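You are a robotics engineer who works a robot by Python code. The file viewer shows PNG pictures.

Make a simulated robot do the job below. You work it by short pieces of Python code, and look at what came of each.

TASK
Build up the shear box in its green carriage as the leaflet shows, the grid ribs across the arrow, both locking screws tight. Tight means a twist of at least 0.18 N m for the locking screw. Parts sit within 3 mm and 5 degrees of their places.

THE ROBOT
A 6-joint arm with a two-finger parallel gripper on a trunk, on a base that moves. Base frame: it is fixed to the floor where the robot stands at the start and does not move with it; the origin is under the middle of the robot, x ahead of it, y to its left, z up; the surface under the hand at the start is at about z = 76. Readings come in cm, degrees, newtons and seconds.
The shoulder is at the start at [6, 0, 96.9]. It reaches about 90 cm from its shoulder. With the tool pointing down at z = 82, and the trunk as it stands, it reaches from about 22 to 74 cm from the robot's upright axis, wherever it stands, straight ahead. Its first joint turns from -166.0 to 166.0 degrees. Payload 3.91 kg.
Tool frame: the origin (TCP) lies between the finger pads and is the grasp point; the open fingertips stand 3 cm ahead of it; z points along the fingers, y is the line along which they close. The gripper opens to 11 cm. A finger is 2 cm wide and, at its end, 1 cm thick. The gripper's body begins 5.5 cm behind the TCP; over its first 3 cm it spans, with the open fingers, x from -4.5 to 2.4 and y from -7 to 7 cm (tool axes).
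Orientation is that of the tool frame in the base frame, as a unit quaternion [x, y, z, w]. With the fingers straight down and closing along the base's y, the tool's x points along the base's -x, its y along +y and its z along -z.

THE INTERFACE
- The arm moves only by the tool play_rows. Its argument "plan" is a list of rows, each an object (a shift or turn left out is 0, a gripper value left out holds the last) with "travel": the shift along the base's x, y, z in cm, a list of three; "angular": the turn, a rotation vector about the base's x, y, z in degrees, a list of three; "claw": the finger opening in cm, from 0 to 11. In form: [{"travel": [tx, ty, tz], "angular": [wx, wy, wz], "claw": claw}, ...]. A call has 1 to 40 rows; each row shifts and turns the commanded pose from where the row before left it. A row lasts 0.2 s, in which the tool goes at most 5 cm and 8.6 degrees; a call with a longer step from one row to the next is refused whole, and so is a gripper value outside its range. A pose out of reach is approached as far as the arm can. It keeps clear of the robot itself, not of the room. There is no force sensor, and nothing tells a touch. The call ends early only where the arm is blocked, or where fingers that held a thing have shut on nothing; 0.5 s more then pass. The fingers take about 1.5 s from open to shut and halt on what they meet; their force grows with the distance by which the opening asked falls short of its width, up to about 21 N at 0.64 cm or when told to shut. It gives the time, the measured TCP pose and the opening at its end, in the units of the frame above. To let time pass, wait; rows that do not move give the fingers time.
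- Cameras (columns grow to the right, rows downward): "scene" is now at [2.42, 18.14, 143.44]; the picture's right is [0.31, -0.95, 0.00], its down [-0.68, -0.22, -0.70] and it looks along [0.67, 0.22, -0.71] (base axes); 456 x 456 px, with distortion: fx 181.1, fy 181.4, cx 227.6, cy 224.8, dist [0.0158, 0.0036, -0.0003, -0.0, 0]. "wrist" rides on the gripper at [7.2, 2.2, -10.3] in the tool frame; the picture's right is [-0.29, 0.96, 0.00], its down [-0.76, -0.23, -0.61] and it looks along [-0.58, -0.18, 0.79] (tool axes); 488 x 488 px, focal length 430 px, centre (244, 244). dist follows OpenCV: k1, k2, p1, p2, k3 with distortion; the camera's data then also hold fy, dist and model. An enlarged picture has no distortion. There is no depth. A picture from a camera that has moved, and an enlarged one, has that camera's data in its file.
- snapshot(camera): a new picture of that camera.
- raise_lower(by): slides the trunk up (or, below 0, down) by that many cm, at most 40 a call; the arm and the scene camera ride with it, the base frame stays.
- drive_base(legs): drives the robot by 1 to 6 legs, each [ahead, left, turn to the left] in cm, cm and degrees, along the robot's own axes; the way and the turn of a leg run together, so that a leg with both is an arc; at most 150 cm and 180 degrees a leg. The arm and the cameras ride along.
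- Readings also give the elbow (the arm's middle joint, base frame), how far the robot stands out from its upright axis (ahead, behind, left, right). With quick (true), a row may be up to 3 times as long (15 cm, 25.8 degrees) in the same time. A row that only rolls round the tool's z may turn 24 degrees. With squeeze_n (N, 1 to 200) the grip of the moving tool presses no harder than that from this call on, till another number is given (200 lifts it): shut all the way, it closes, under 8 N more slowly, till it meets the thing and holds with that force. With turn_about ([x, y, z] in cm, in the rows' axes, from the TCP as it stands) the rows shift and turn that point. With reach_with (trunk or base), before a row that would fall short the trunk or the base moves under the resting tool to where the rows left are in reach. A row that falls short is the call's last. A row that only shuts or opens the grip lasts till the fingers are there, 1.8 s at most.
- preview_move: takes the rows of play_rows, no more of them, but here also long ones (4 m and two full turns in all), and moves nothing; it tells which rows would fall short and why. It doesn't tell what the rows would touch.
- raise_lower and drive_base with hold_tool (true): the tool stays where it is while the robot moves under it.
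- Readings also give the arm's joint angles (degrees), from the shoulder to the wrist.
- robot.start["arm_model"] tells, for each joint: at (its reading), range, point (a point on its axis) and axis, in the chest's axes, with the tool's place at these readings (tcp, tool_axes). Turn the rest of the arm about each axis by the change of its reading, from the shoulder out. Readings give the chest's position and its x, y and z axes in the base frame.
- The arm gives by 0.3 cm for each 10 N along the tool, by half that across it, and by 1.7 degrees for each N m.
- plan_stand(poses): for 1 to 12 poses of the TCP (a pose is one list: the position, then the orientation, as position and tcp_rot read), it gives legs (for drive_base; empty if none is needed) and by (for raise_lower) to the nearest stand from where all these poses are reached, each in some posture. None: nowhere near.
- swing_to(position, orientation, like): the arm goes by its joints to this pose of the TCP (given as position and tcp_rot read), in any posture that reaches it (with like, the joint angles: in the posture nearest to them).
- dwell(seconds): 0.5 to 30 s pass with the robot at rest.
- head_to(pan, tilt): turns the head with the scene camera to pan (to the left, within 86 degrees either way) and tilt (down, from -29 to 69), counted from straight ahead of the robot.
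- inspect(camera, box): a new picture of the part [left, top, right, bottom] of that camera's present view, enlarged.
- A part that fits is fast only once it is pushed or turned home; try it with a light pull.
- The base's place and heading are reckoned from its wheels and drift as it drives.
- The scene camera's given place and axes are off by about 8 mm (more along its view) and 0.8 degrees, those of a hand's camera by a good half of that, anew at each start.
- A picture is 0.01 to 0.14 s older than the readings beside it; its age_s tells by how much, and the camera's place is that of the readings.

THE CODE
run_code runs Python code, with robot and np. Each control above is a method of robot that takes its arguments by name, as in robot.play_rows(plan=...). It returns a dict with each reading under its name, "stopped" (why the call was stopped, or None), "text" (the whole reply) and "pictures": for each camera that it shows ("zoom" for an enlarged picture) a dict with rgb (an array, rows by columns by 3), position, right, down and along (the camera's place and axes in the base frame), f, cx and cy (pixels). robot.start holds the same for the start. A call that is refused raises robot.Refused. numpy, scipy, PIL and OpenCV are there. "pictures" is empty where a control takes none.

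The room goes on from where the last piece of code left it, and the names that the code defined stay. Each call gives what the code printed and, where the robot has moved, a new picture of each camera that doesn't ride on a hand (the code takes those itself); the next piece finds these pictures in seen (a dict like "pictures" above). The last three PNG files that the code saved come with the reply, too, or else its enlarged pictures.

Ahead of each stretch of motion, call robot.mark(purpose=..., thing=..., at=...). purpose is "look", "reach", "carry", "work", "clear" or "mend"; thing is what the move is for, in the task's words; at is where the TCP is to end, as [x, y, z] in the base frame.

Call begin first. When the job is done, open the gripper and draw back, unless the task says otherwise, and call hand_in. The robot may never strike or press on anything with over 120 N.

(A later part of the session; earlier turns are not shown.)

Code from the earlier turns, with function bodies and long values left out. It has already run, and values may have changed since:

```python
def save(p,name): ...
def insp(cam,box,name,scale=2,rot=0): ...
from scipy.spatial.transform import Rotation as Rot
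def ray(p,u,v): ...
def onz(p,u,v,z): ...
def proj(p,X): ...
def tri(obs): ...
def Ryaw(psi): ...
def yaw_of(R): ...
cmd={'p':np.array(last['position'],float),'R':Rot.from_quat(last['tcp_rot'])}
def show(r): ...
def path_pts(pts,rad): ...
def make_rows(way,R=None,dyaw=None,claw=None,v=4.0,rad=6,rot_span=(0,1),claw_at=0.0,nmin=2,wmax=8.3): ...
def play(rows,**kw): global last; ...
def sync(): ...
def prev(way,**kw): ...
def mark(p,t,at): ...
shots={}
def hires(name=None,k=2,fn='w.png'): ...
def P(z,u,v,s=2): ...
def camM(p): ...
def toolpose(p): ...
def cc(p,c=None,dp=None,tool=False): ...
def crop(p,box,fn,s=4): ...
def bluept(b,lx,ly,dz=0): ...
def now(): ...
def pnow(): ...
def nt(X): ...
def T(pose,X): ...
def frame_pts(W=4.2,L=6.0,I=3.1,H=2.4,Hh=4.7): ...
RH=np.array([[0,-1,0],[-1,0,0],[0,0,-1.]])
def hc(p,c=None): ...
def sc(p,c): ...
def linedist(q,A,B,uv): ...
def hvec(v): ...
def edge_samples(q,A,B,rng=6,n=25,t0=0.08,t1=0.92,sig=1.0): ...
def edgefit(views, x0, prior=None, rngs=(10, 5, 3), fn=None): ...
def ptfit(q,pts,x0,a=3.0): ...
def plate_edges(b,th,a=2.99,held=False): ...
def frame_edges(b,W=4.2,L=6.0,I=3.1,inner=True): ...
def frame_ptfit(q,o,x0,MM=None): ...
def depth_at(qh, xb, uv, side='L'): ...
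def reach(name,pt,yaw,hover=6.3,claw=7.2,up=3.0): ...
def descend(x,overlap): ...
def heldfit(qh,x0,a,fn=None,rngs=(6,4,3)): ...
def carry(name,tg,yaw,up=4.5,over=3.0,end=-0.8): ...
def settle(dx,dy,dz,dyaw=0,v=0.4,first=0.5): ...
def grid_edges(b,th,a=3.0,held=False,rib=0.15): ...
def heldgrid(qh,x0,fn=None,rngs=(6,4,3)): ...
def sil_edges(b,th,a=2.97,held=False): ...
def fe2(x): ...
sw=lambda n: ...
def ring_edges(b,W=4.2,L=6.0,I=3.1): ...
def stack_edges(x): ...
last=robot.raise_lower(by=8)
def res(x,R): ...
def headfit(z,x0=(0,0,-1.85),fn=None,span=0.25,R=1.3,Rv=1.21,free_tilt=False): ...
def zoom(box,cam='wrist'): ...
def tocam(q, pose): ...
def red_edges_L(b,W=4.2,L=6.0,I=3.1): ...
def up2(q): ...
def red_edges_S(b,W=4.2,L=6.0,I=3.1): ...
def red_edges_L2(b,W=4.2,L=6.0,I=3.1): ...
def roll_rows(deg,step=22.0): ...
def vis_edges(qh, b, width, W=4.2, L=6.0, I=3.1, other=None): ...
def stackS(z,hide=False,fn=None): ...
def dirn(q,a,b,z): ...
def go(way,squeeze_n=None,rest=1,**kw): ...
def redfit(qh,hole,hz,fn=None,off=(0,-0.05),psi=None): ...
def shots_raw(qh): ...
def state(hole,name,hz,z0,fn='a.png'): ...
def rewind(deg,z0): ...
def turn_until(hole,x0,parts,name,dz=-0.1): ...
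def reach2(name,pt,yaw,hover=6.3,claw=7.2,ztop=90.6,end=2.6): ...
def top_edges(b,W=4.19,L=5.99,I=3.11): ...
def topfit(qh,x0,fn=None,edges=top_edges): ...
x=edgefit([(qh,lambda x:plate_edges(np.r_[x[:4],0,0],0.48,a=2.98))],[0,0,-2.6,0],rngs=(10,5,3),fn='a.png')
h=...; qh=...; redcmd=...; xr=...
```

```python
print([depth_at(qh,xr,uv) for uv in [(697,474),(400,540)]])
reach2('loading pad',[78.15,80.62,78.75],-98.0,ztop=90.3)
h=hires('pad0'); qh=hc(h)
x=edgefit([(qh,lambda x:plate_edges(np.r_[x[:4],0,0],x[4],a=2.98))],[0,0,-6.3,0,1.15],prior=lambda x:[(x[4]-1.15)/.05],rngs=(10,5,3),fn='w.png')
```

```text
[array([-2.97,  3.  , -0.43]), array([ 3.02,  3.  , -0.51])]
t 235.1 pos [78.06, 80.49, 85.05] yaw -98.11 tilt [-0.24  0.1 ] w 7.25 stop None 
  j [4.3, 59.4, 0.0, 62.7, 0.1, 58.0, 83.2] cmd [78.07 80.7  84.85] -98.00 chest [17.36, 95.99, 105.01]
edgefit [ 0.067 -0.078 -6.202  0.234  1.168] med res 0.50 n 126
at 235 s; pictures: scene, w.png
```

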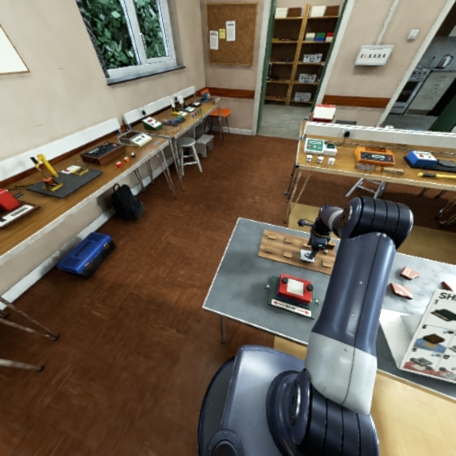

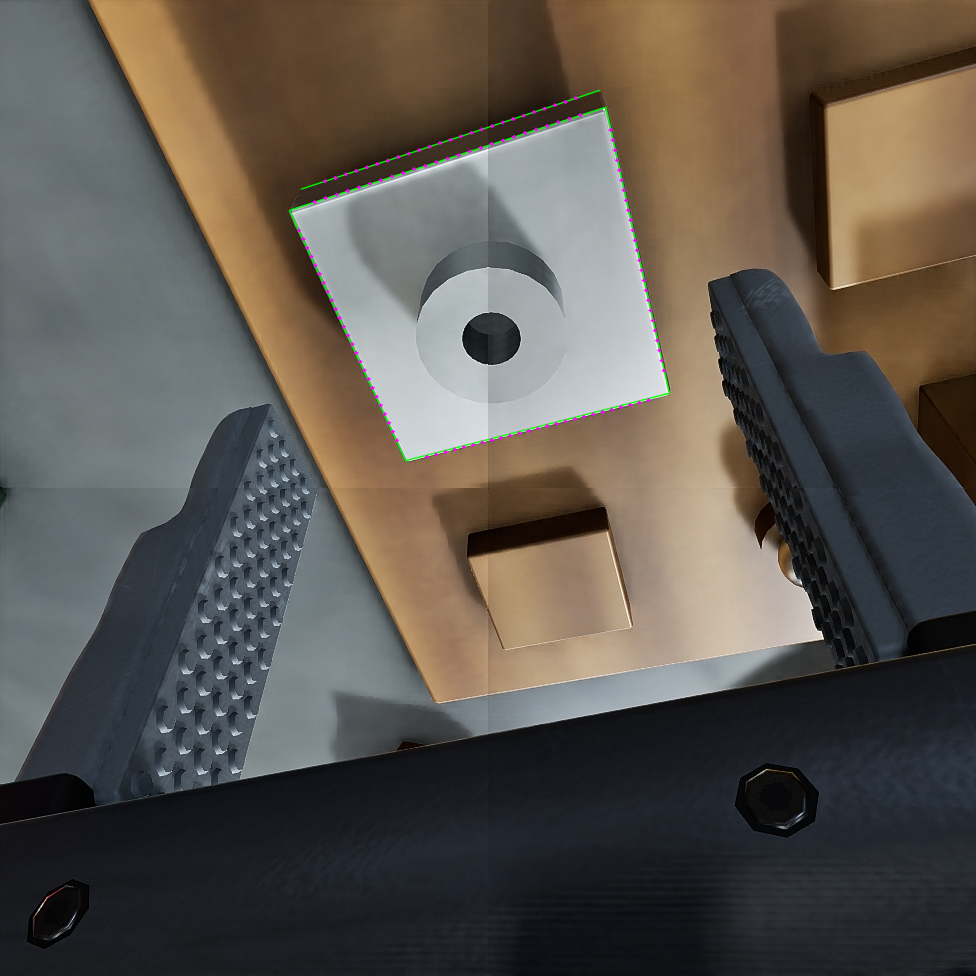

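```python
descend(x,0.48)
h=hires('pad1',fn=None); qh=hc(h)
x=edgefit([(qh,lambda x:plate_edges(np.r_[x[:4],0,0],1.15,a=2.98))],[0,0,-2.52,0],rngs=(10,5,3),fn='a.png')
if abs(x[2]+2.52)<0.2 and np.abs(x[:2]).max()<0.2:
    play(([{'travel':[0,0,float(x[2]+2.52)]}] if abs(x[2]+2.52)>0.07 else [])+[{'claw':0},{}],squeeze_n=16)
    h=hires('pad2',fn=None); qh=hc(h)
    xh=heldfit(qh,[0,x[1],-2.52,0,0,0,1.15],2.98,rngs=(8,5,3),fn='a.png')
    if 5.6<last['width']<6.1 and abs(xh[1])<0.25:
        off=Rot.from_euler('z',-101.1-90,degrees=True).apply([xh[0],xh[1],0])
        p=cmd['p'].copy(); tg=redcmd-off+[-0.03,0,4.3]
        mark('carry','loading pad',tg-[0,0,1.1])
        go([p+[0,0,7],[tg[0],tg[1],92],tg],R=Ryaw(-101.1),rad=[3.0,2.0],v=3.2,rot_span=(0.15,0.8),rest=2)
        h=hires('pad3'); qh=hc(h)
        xr=topfit(qh,[xh[0],xh[1],-4.3,0])
```

```text
t 236.3 pos [77.92, 80.61, 81.36] yaw -98.11 tilt [-0.24  0.1 ] w 7.25 stop None 
  j [4.2, 63.1, 0.0, 62.9, 0.1, 54.2, 83.3] cmd [78.01 80.79 81.17] -97.77 chest [17.58, 95.95, 105.03]
edgefit [-0.033  0.013 -2.537  0.251] med res 0.49 n 125
t 237.5 pos [77.97, 80.6, 81.39] yaw -97.70 tilt [-0.24  0.1 ] w 5.96 stop None 
  j [4.2, 63.2, 0.0, 62.6, 0.0, 54.5, 82.9] cmd [78.01 80.79 81.17] -97.77 chest [17.56, 95.95, 105.03]
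edgefit [ 0.003  0.026 -2.56   0.033  0.683  0.42   1.174] med res 0.25 n 176
t 240.6 pos [59.25, 89.72, 86.87] yaw -101.03 tilt [-0.34 -0.13] w 5.96 stop None 
  j [-2.3, 35.7, 0.0, 107.9, -0.1, 36.6, 92.9] cmd [59.18 89.84 86.61] -101.10 chest [17.54, 95.97, 105.03]
edgefit [ 0.07   0.102 -4.196 -0.096] med res 0.12 n 127
at 241 s; pictures: scene, a.png, w.png
```

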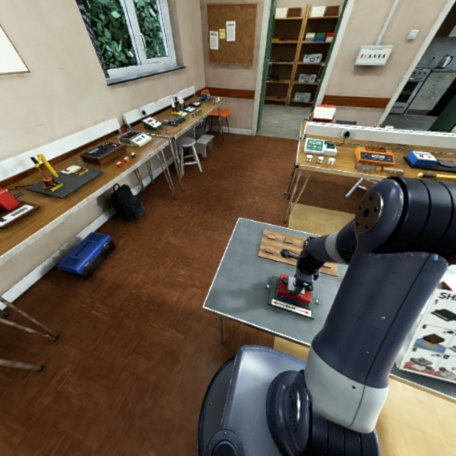

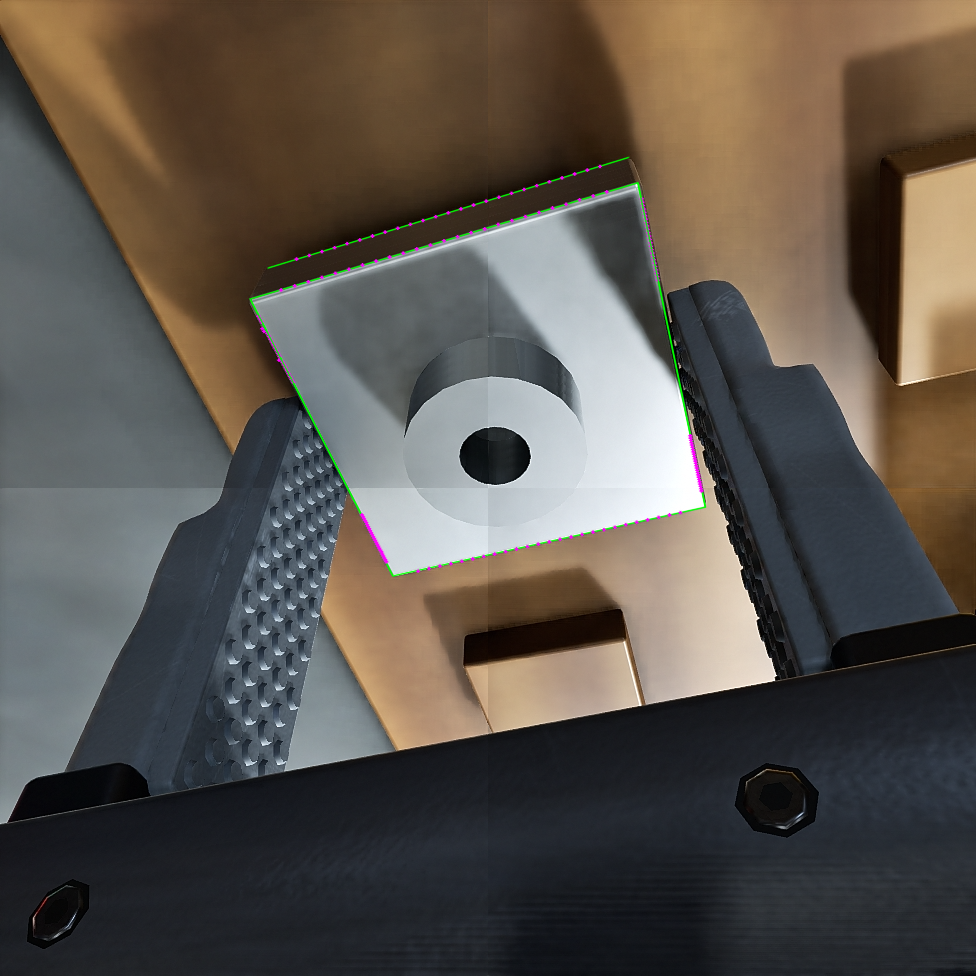

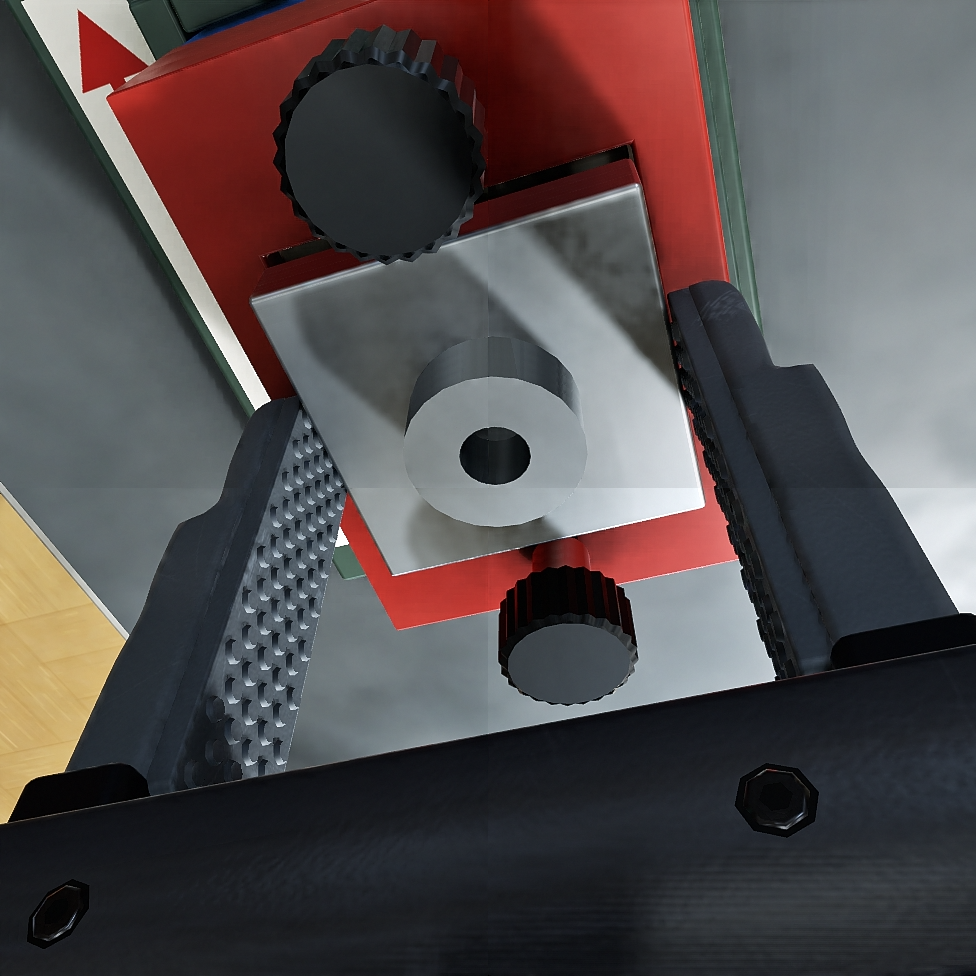

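```python
settle(0.05,0.06,-1.03,0,first=0.3,v=0.35)
h=hires('pad4'); qh=hc(h)
xr=topfit(qh,[0,0.03,-3.2,0])
```

```text
t 241.9 pos [59.15, 89.74, 86.03] yaw -101.12 tilt [-0.25 -0.06] w 5.96 stop None 
  j [-2.1, 37.0, 0.0, 108.2, -0.1, 34.9, 92.8] cmd [59.12 89.79 85.58] -101.10 chest [17.41, 96.01, 104.8]
edgefit [-0.009 -0.017 -3.292 -0.036] med res 0.16 n 125
at 242 s; pictures: scene, w.png
```

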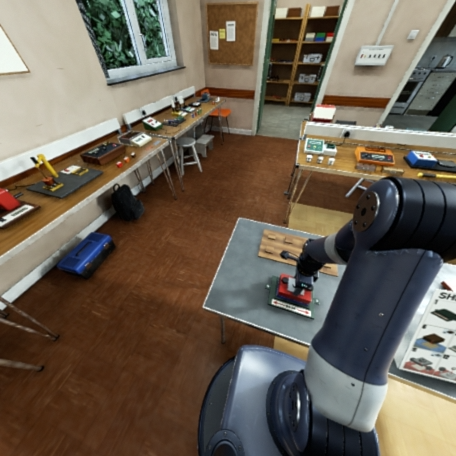

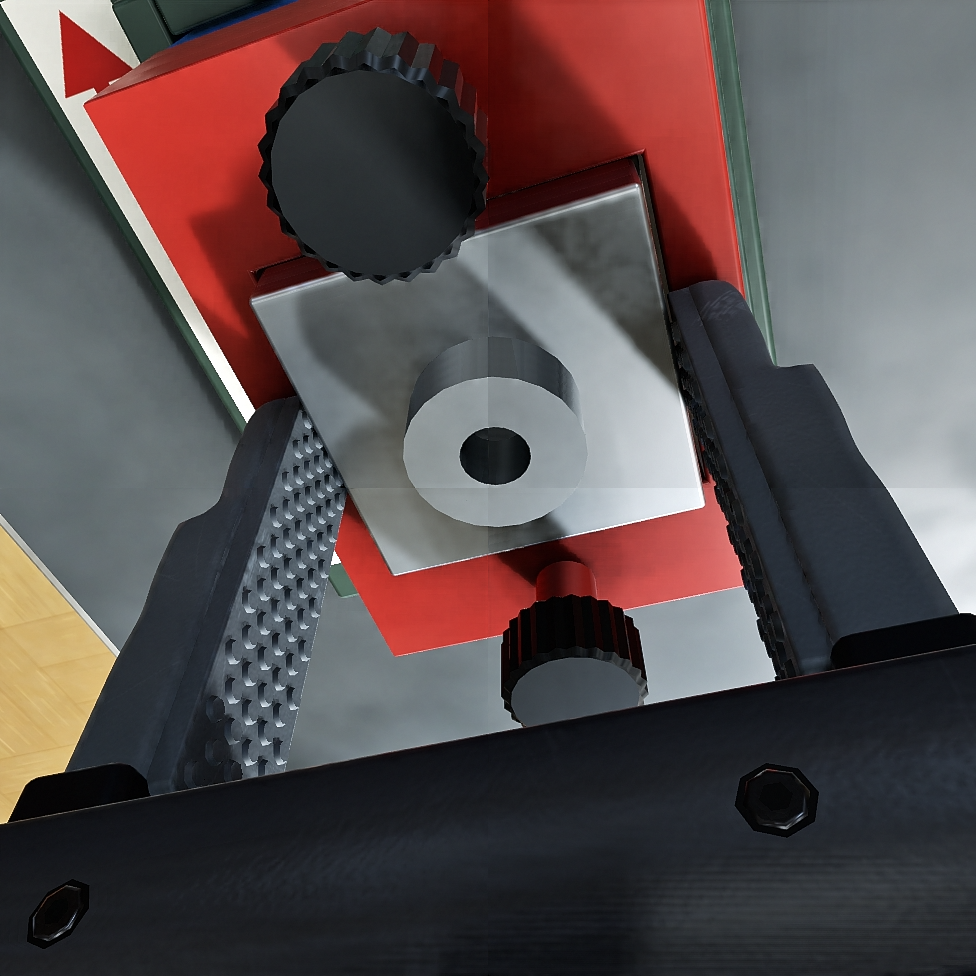

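```python
mark('clear','loading pad',cmd['p'])
play([{'claw':7.2},{}])
h=hires('pad5',fn='a.png'); qh=hc(h); xr=topfit(qh,xr+[0,0,0.1,0,0,0])
def pe(x):
    E=plate_edges(x[:6],1,a=2.98); return [E[0],E[2]+(0.6,0.95),E[3],E[4]]
xp=edgefit([(qh,pe)],[xr[0],xr[1]+0.03,xr[2]+0.72,0,0,0],prior=lambda x:(x[4:6]-xr[4:6])/0.3,rngs=(8,4,3)); print('pad over red',xp[:3]-xr[:3])
padcmd=cmd['p']+hvec(xp[:3])
reach2('steel ball',[82.23,70.46,78.18],-10.7,hover=6.0,claw=3.0,ztop=90.3,end=2.75)
h=hires('ball0'); qh=hc(h)
zb0=insp('wrist',[207,110,289,192],'b.png')
```

```text
t 242.9 pos [59.03, 89.66, 85.79] yaw -101.12 tilt [-0.25 -0.06] w 7.17 stop None 
  j [-2.1, 37.2, 0.0, 108.3, -0.2, 34.7, 92.9] cmd [59.12 89.79 85.58] -101.10 chest [17.41, 96.01, 104.79]
edgefit [-0.065 -0.011 -3.135 -0.047] med res 0.16 n 132
edgefit [-0.054  0.035 -2.38   0.161  0.393  0.3  ] med res 0.23 n 102
pad over red [0.01 0.05 0.76]
t 246.5 pos [82.18, 70.37, 84.21] yaw -10.78 tilt [ 0.1  -0.12] w 2.99 stop None 
  j [12.2, 70.7, 0.0, 40.6, 0.0, 68.6, -11.9] cmd [82.15 70.54 83.98] -10.70 chest [17.52, 96.01, 105.02]
at 247 s; pictures: scene, a.png, w.png, b.png
```

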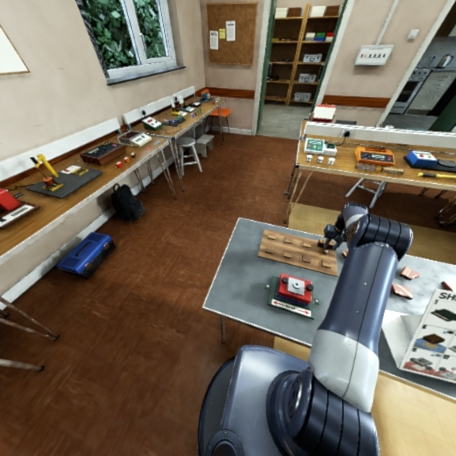

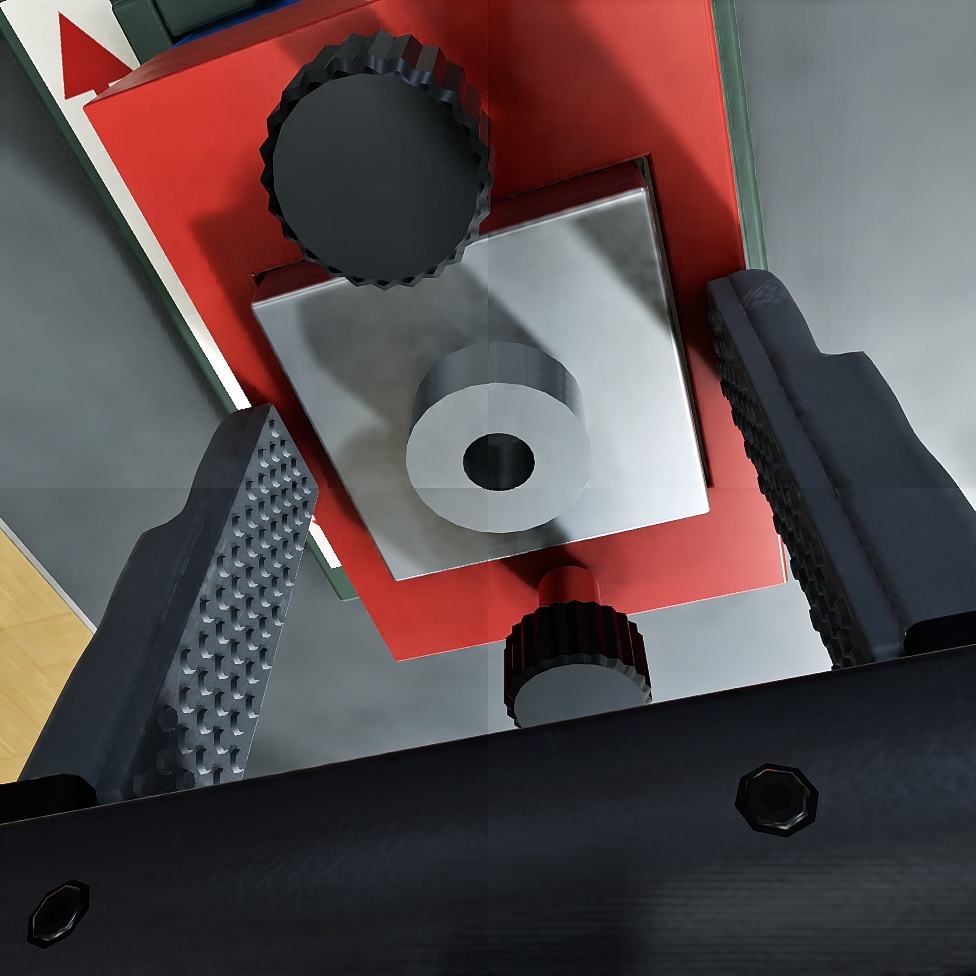

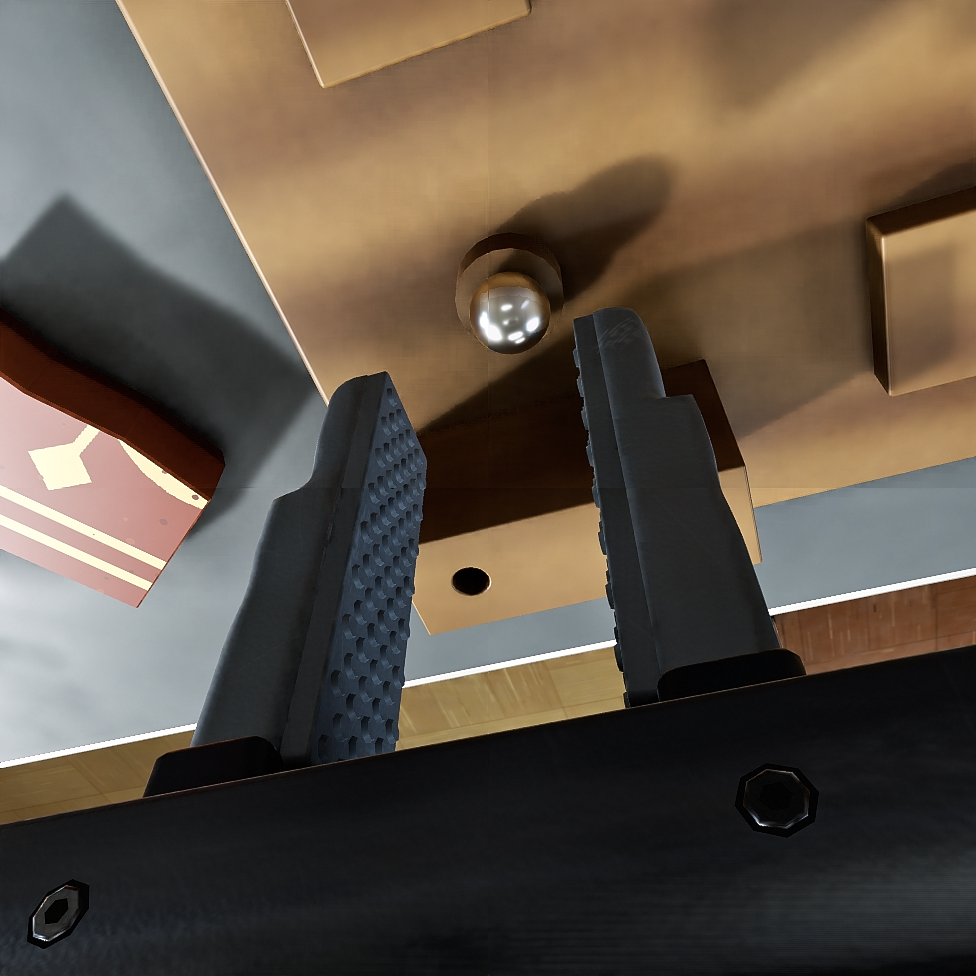

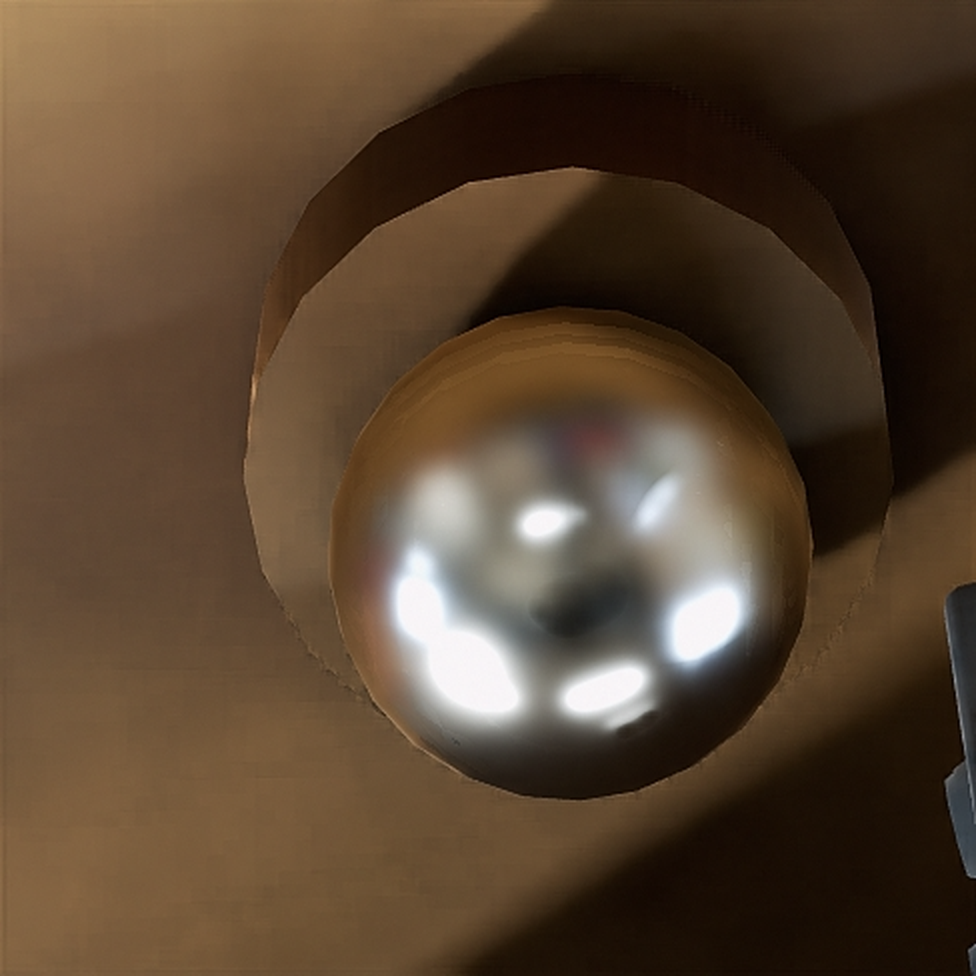

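```python
def ballpos(z,l,r,t,b,D):
    q=hc(z); cu=(l+r)/2; cv_=(t+b)/2
    d1=ray(*P(q,l,cv_))[1]; d2=ray(*P(q,r,cv_))[1]; d3=ray(*P(q,cu,t))[1]; d4=ray(*P(q,cu,b))[1]
    al=(np.arccos(d1@d2)+np.arccos(d3@d4))/4; d=d1+d2+d3+d4; d/=np.linalg.norm(d)
    return q['position']+d*D/2/np.sin(al)
for D in (1.5,1.59,1.6): print(D,ballpos(zb0,329,813,306,800,D))
X,e=tri([P(cc(zb0),571,553),(cc(shots['black0']),174,326),(cc(shots['black1']),69,441),(cc(shots['grid20']),408,599),(cc(shots['scrR0']),690,250)]); print(X,e)
t,Rt=toolpose(zb0); print(RH@Rt.T@(X-t))
B=ballpos(zb0,329,813,306,800,1.59); q=hc(zb0)
for dz in (0.5,0.6,0.7): print(dz,(onz(*P(q,244,471),B[2]-dz)+onz(*P(q,893,480),B[2]-dz))/2,onz(*P(q,574,167),B[2]-dz))
q=hc(shots['pad5'])
for dz in (0.9,1.0,1.1,1.2): print('socket',dz,onz(q,499,462,xp[2]+dz)-xp[:3],np.linalg.norm(onz(q,463,462,xp[2]+dz)-onz(q,535,462,xp[2]+dz)))
```

```text
1.5 [-0.38 -0.38 -5.12]
1.59 [-0.27  0.03 -5.99]
1.6 [-0.25  0.08 -6.09]
[82.17 70.51 78.03] [0.07174909412485789, 0.1846841915979952, 0.07677243199261344, 0.18166593684269114, 0.01577017734663786]
[-0.24  0.17 -6.12]
0.5 [-0.27 -0.01 -6.49] [-0.6  -1.04 -6.49]
0.6 [-0.26  0.03 -6.59] [-0.59 -1.   -6.59]
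0.7 [-0.25  0.08 -6.69] [-0.58 -0.96 -6.69]
socket 0.9 [0.07 0.25 0.9 ] 1.1273812160029106
socket 1.0 [0.05 0.18 1.  ] 1.117041143200947
socket 1.1 [0.03 0.11 1.1 ] 1.106701070398984
socket 1.2 [0.01 0.04 1.2 ] 1.09636099759702
at 247 s; pictures: none, as the robot has not moved
```

```python
descend([-0.25,0.09,-6.09,0],0.30)
BOXB=[208,160,290,242]
zb1=insp('wrist',BOXB,'b.png')
h=hires('ball1')
```

```text
t 247.8 pos [82.25, 70.53, 80.76] yaw -10.78 tilt [ 0.1  -0.12] w 2.99 stop None 
  j [12.0, 74.1, 0.0, 40.0, 0.0, 65.8, -11.6] cmd [82.28 70.77 80.59] -10.70 chest [17.53, 96.01, 105.02]
at 248 s; pictures: scene, b.png, w.png
```

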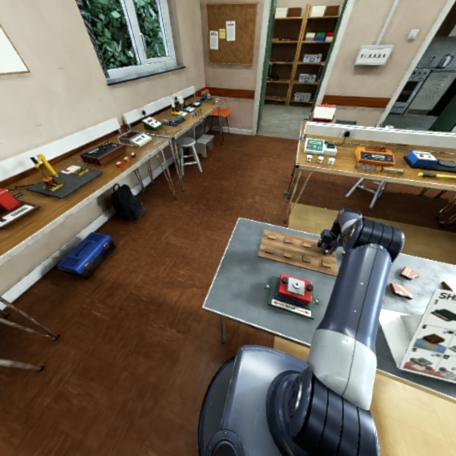

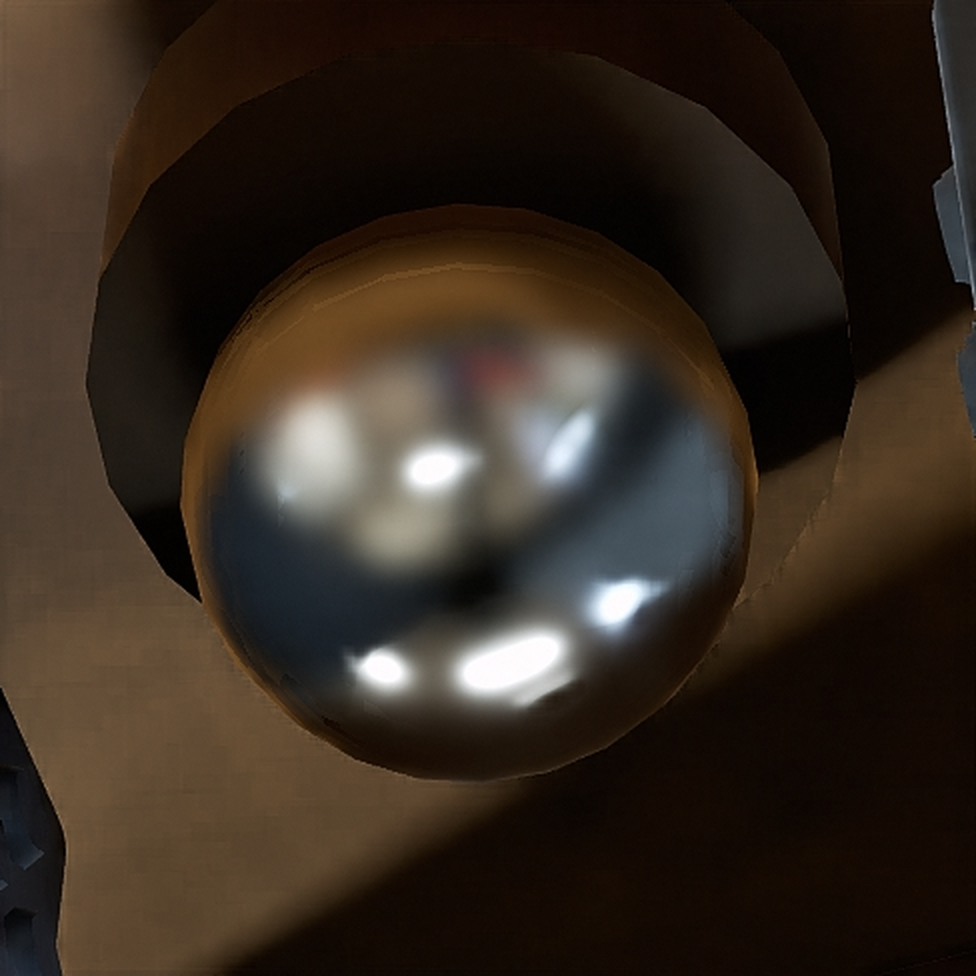

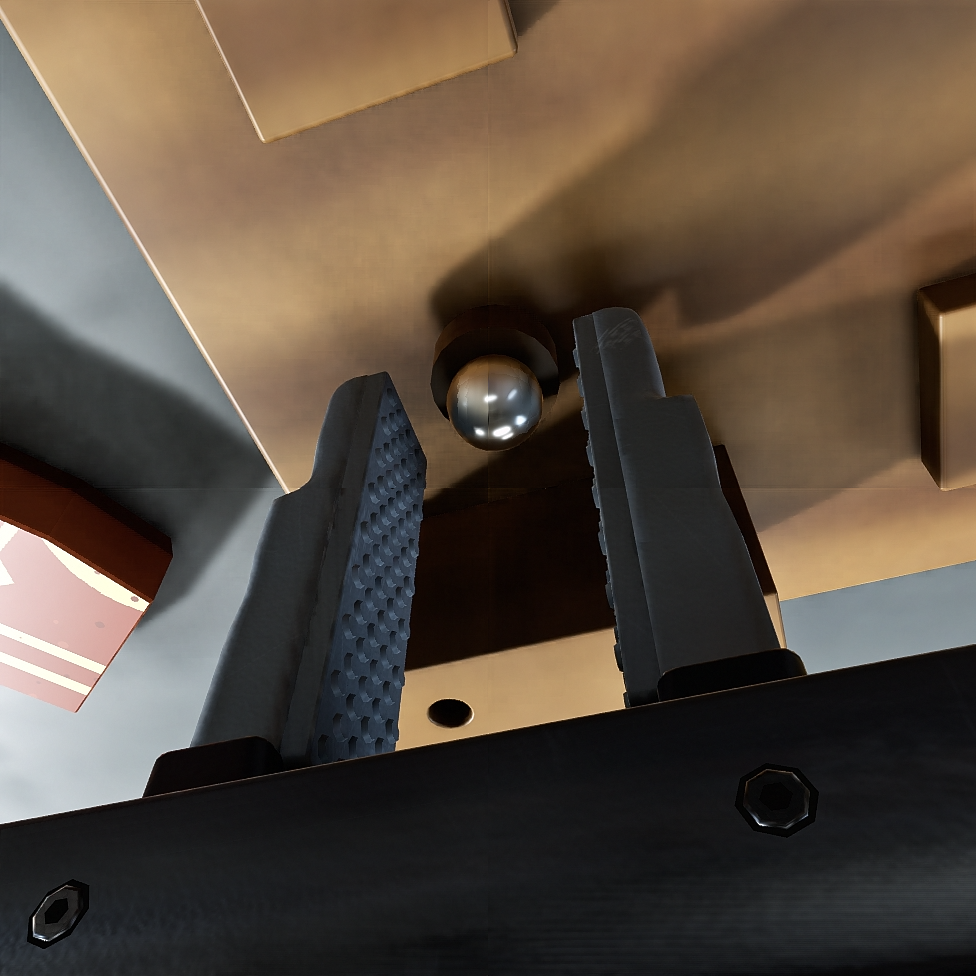

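```python
B=ballpos(zb1,181,759,203,781,1.6); print(B)
play(([{'travel':[0,0,float(B[2]+2.66)]}] if abs(B[2]+2.66)>0.06 else [])+[{'claw':0},{}],squeeze_n=9)
zb2=insp('wrist',BOXB,'b.png')
```

```text
[-0.01 -0.05 -2.69]
t 249.2 pos [82.29, 70.51, 80.87] yaw -10.78 tilt [-0.25 -0.21] w 1.49 stop None 
  j [12.0, 74.2, 0.0, 39.5, -0.1, 66.3, -11.6] cmd [82.28 70.77 80.59] -10.70 chest [17.52, 96.02, 105.02]
at 249 s; pictures: scene, b.png
```

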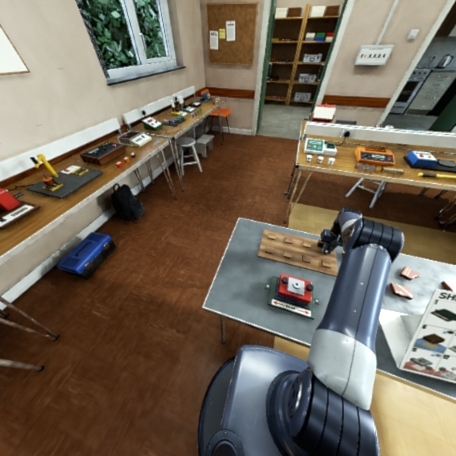

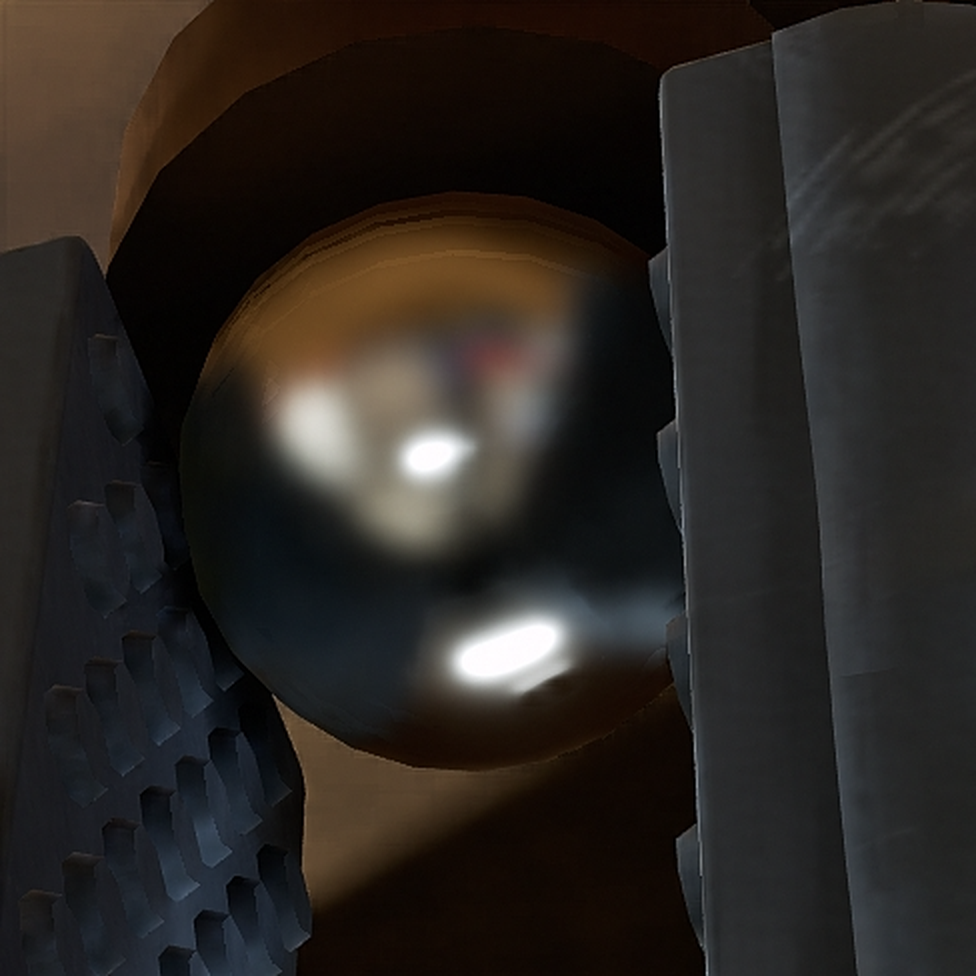

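```python
p=cmd['p'].copy(); seat=padcmd+[0,0,1.2+0.58+2.69]-hvec([0,-0.09,0]); tg=seat+[0,0,1.8]; print(seat)
mark('carry','steel ball',seat)
go([p+[0,0,7],[tg[0],tg[1],92],tg],rad=[3.0,2.0],v=3.0,rest=2)
h=hires('ball3'); qh=hc(h)
zb3=insp('wrist',[188,110,308,230],'b.png')
zS10=insp('scene',[255,240,331,316],'a.png')
```

```text
[59.25 89.73 87.67]
t 252.9 pos [59.25, 89.64, 89.79] yaw -10.78 tilt [-0.25 -0.21] w 1.49 stop None 
  j [-2.1, 31.5, 0.0, 107.3, -0.1, 41.3, 2.5] cmd [59.25 89.73 89.47] -10.70 chest [17.36, 96.0, 104.87]
at 253 s; pictures: scene, w.png, b.png, a.png
```

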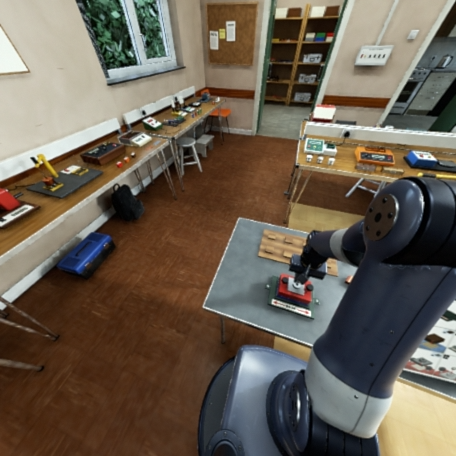

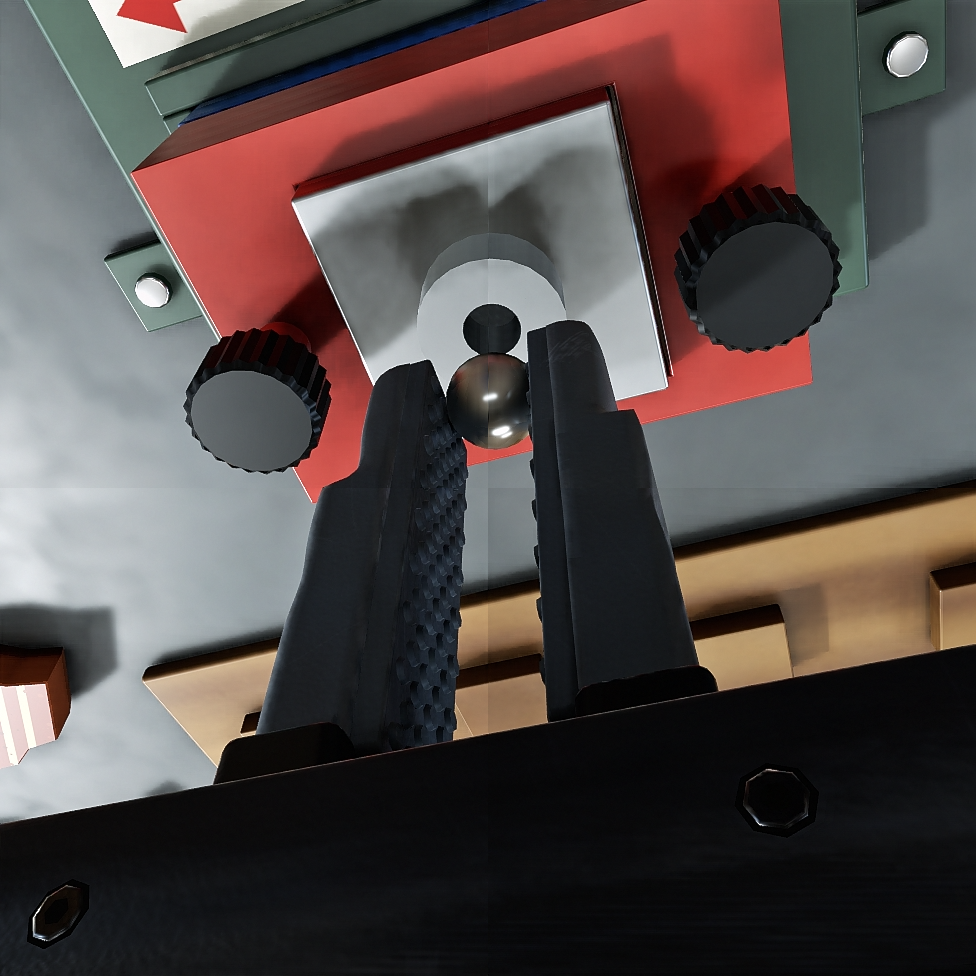

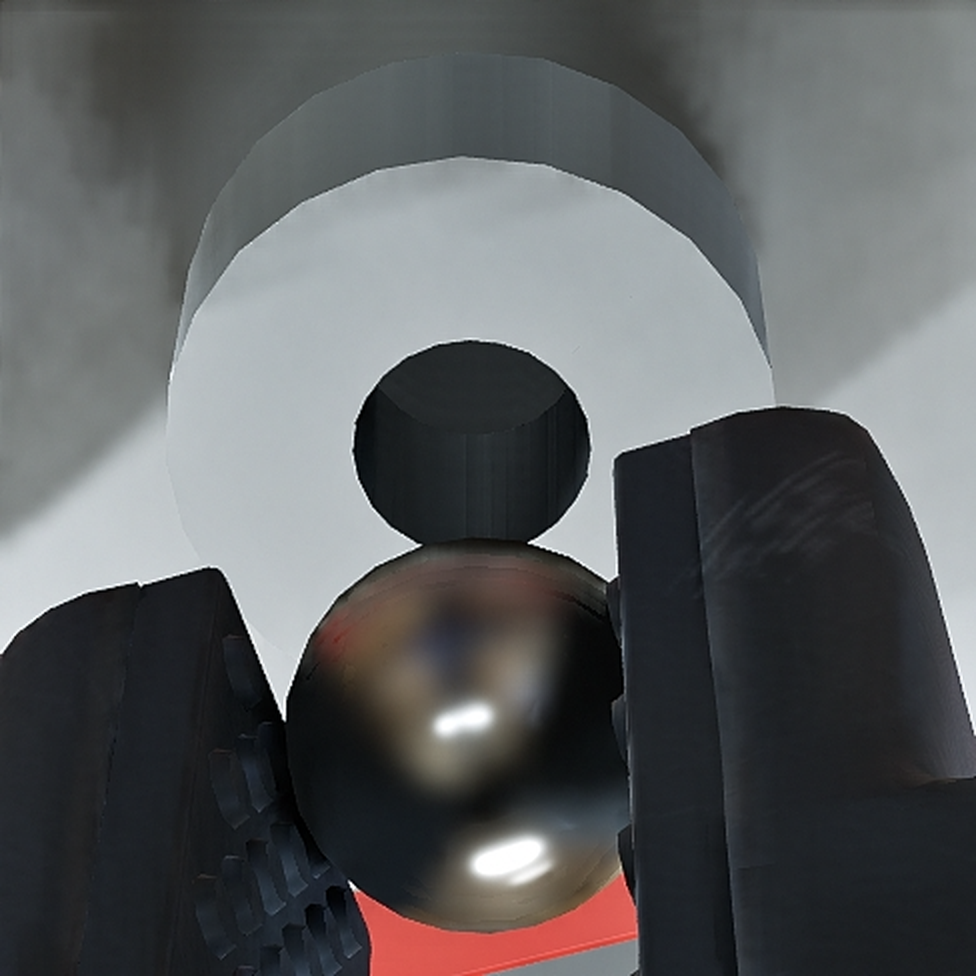

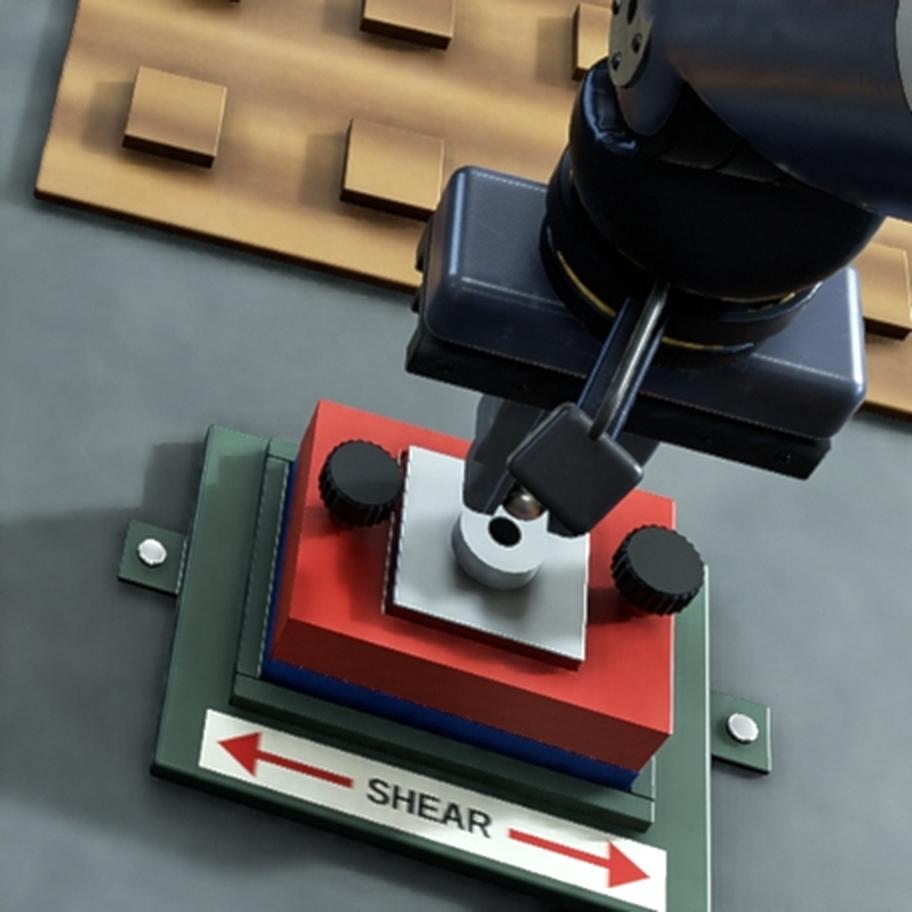

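```python
b=ptfit(qh,[None,(291,201),(609,99),(668,386)],[0,0,-6.3,0],a=2.98)
sk=onz(*P(hc(zb3),473,448),b[2]+1.2); B=ballpos(zb3,284,678,537,932,1.6); print(sk,B)
d=sk+[0,0,0.58]-B; print(d)
settle(d[0],d[1],d[2]-0.04,0,first=0.5,v=0.5)
h=hires('ball4'); qh=hc(h)
zb4=insp('wrist',[188,130,308,250],'b.png')
```

```text
ptfit [ 0.02 -0.18 -6.34 -0.23] 1.18
[ 0.04 -0.13 -5.14] [-0.   -0.07 -2.73]
[ 0.04 -0.06 -1.83]
t 254.6 pos [59.18, 89.63, 88.02] yaw -10.78 tilt [-0.25 -0.21] w 1.49 stop None 
  j [-2.0, 34.1, 0.0, 107.8, -0.1, 38.2, 2.4] cmd [59.18 89.7  87.6 ] -10.70 chest [17.34, 96.01, 104.88]
at 255 s; pictures: scene, w.png, b.png
```

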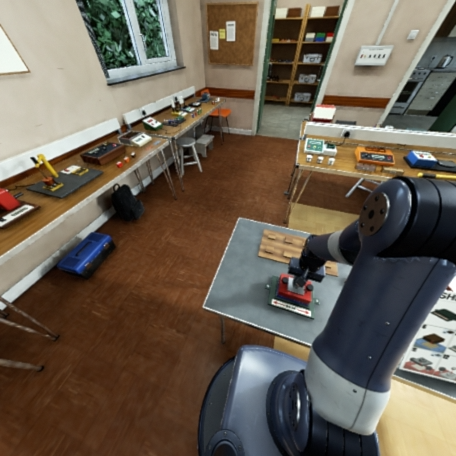

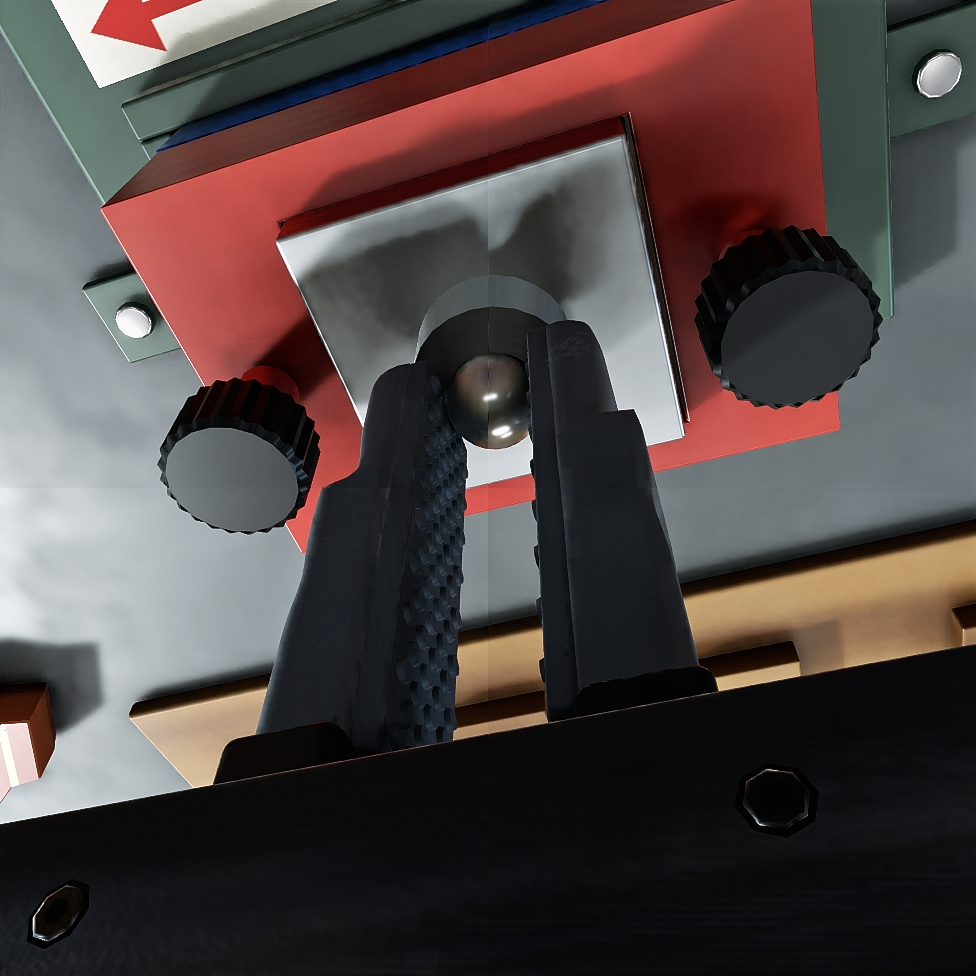

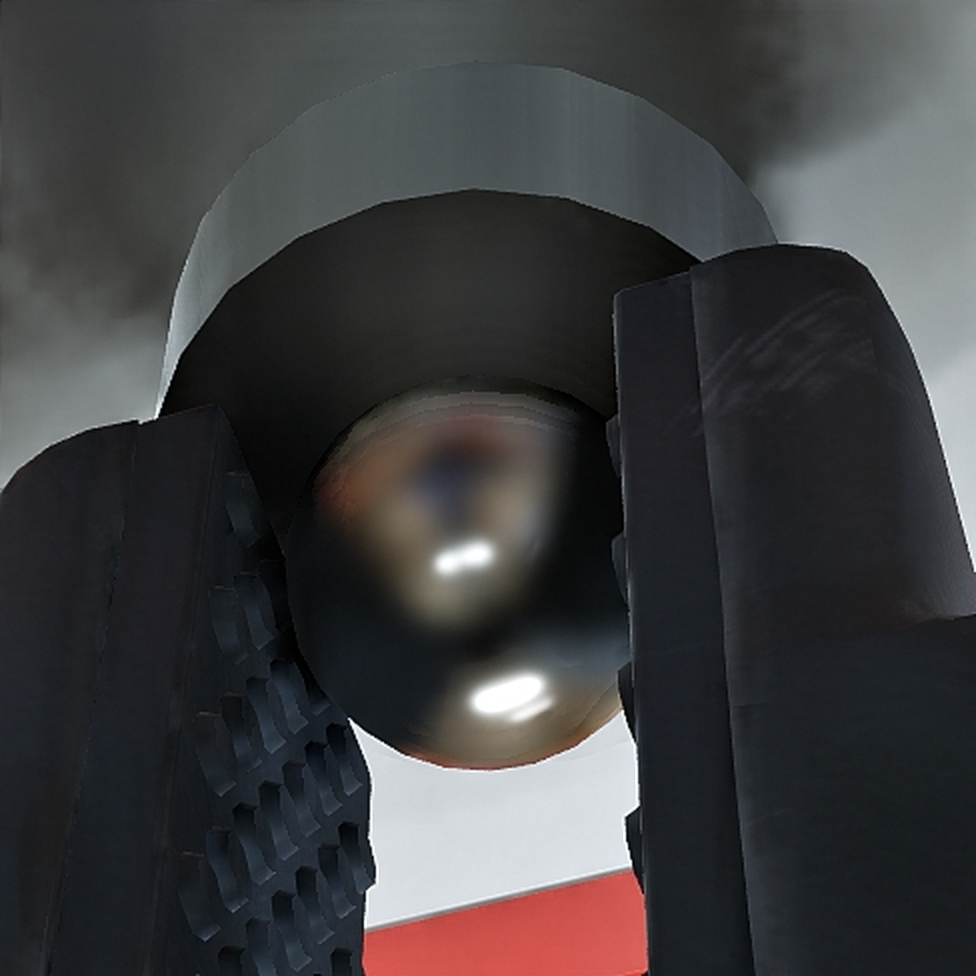

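```python
b=ptfit(qh,[None,(276,240),(624,132),(684,436)],[0,0,-4.5,0],a=2.98)
e=b[:3]+[0,0.03,1.78]-B; print(e)
if np.abs(e).max()<0.18:
    mark('clear','steel ball',cmd['p']+[0,0,14])
    play([{'claw':2.6},{}])
    hires('ball5',fn='c.png')
    p=cmd['p'].copy()
    go([p+[0,0,14]],v=3.5,rest=2)
    zF=insp('scene',[255,240,331,316],'a.png')
    zG=insp('scene',[200,170,456,426],'b.png')
```

```text
ptfit [-0.02 -0.1  -4.6  -0.41] 0.90
[-0.02  0.01 -0.09]
t 255.4 pos [59.26, 89.48, 87.88] yaw -10.78 tilt [-0.36 -0.2 ] w 2.58 stop None 
  j [-2.0, 34.2, 0.0, 107.7, -0.2, 38.1, 2.4] cmd [59.18 89.7  87.6 ] -10.70 chest [17.36, 96.0, 104.87]
t 258.0 pos [59.19, 89.69, 101.86] yaw -10.78 tilt [-0.36 -0.2 ] w 2.58 stop None 
  j [-2.0, 17.3, 0.0, 100.3, -0.1, 62.5, 2.4] cmd [ 59.18  89.7  101.6 ] -10.70 chest [17.34, 96.01, 104.87]
at 258 s; pictures: scene, c.png, a.png, b.png
```

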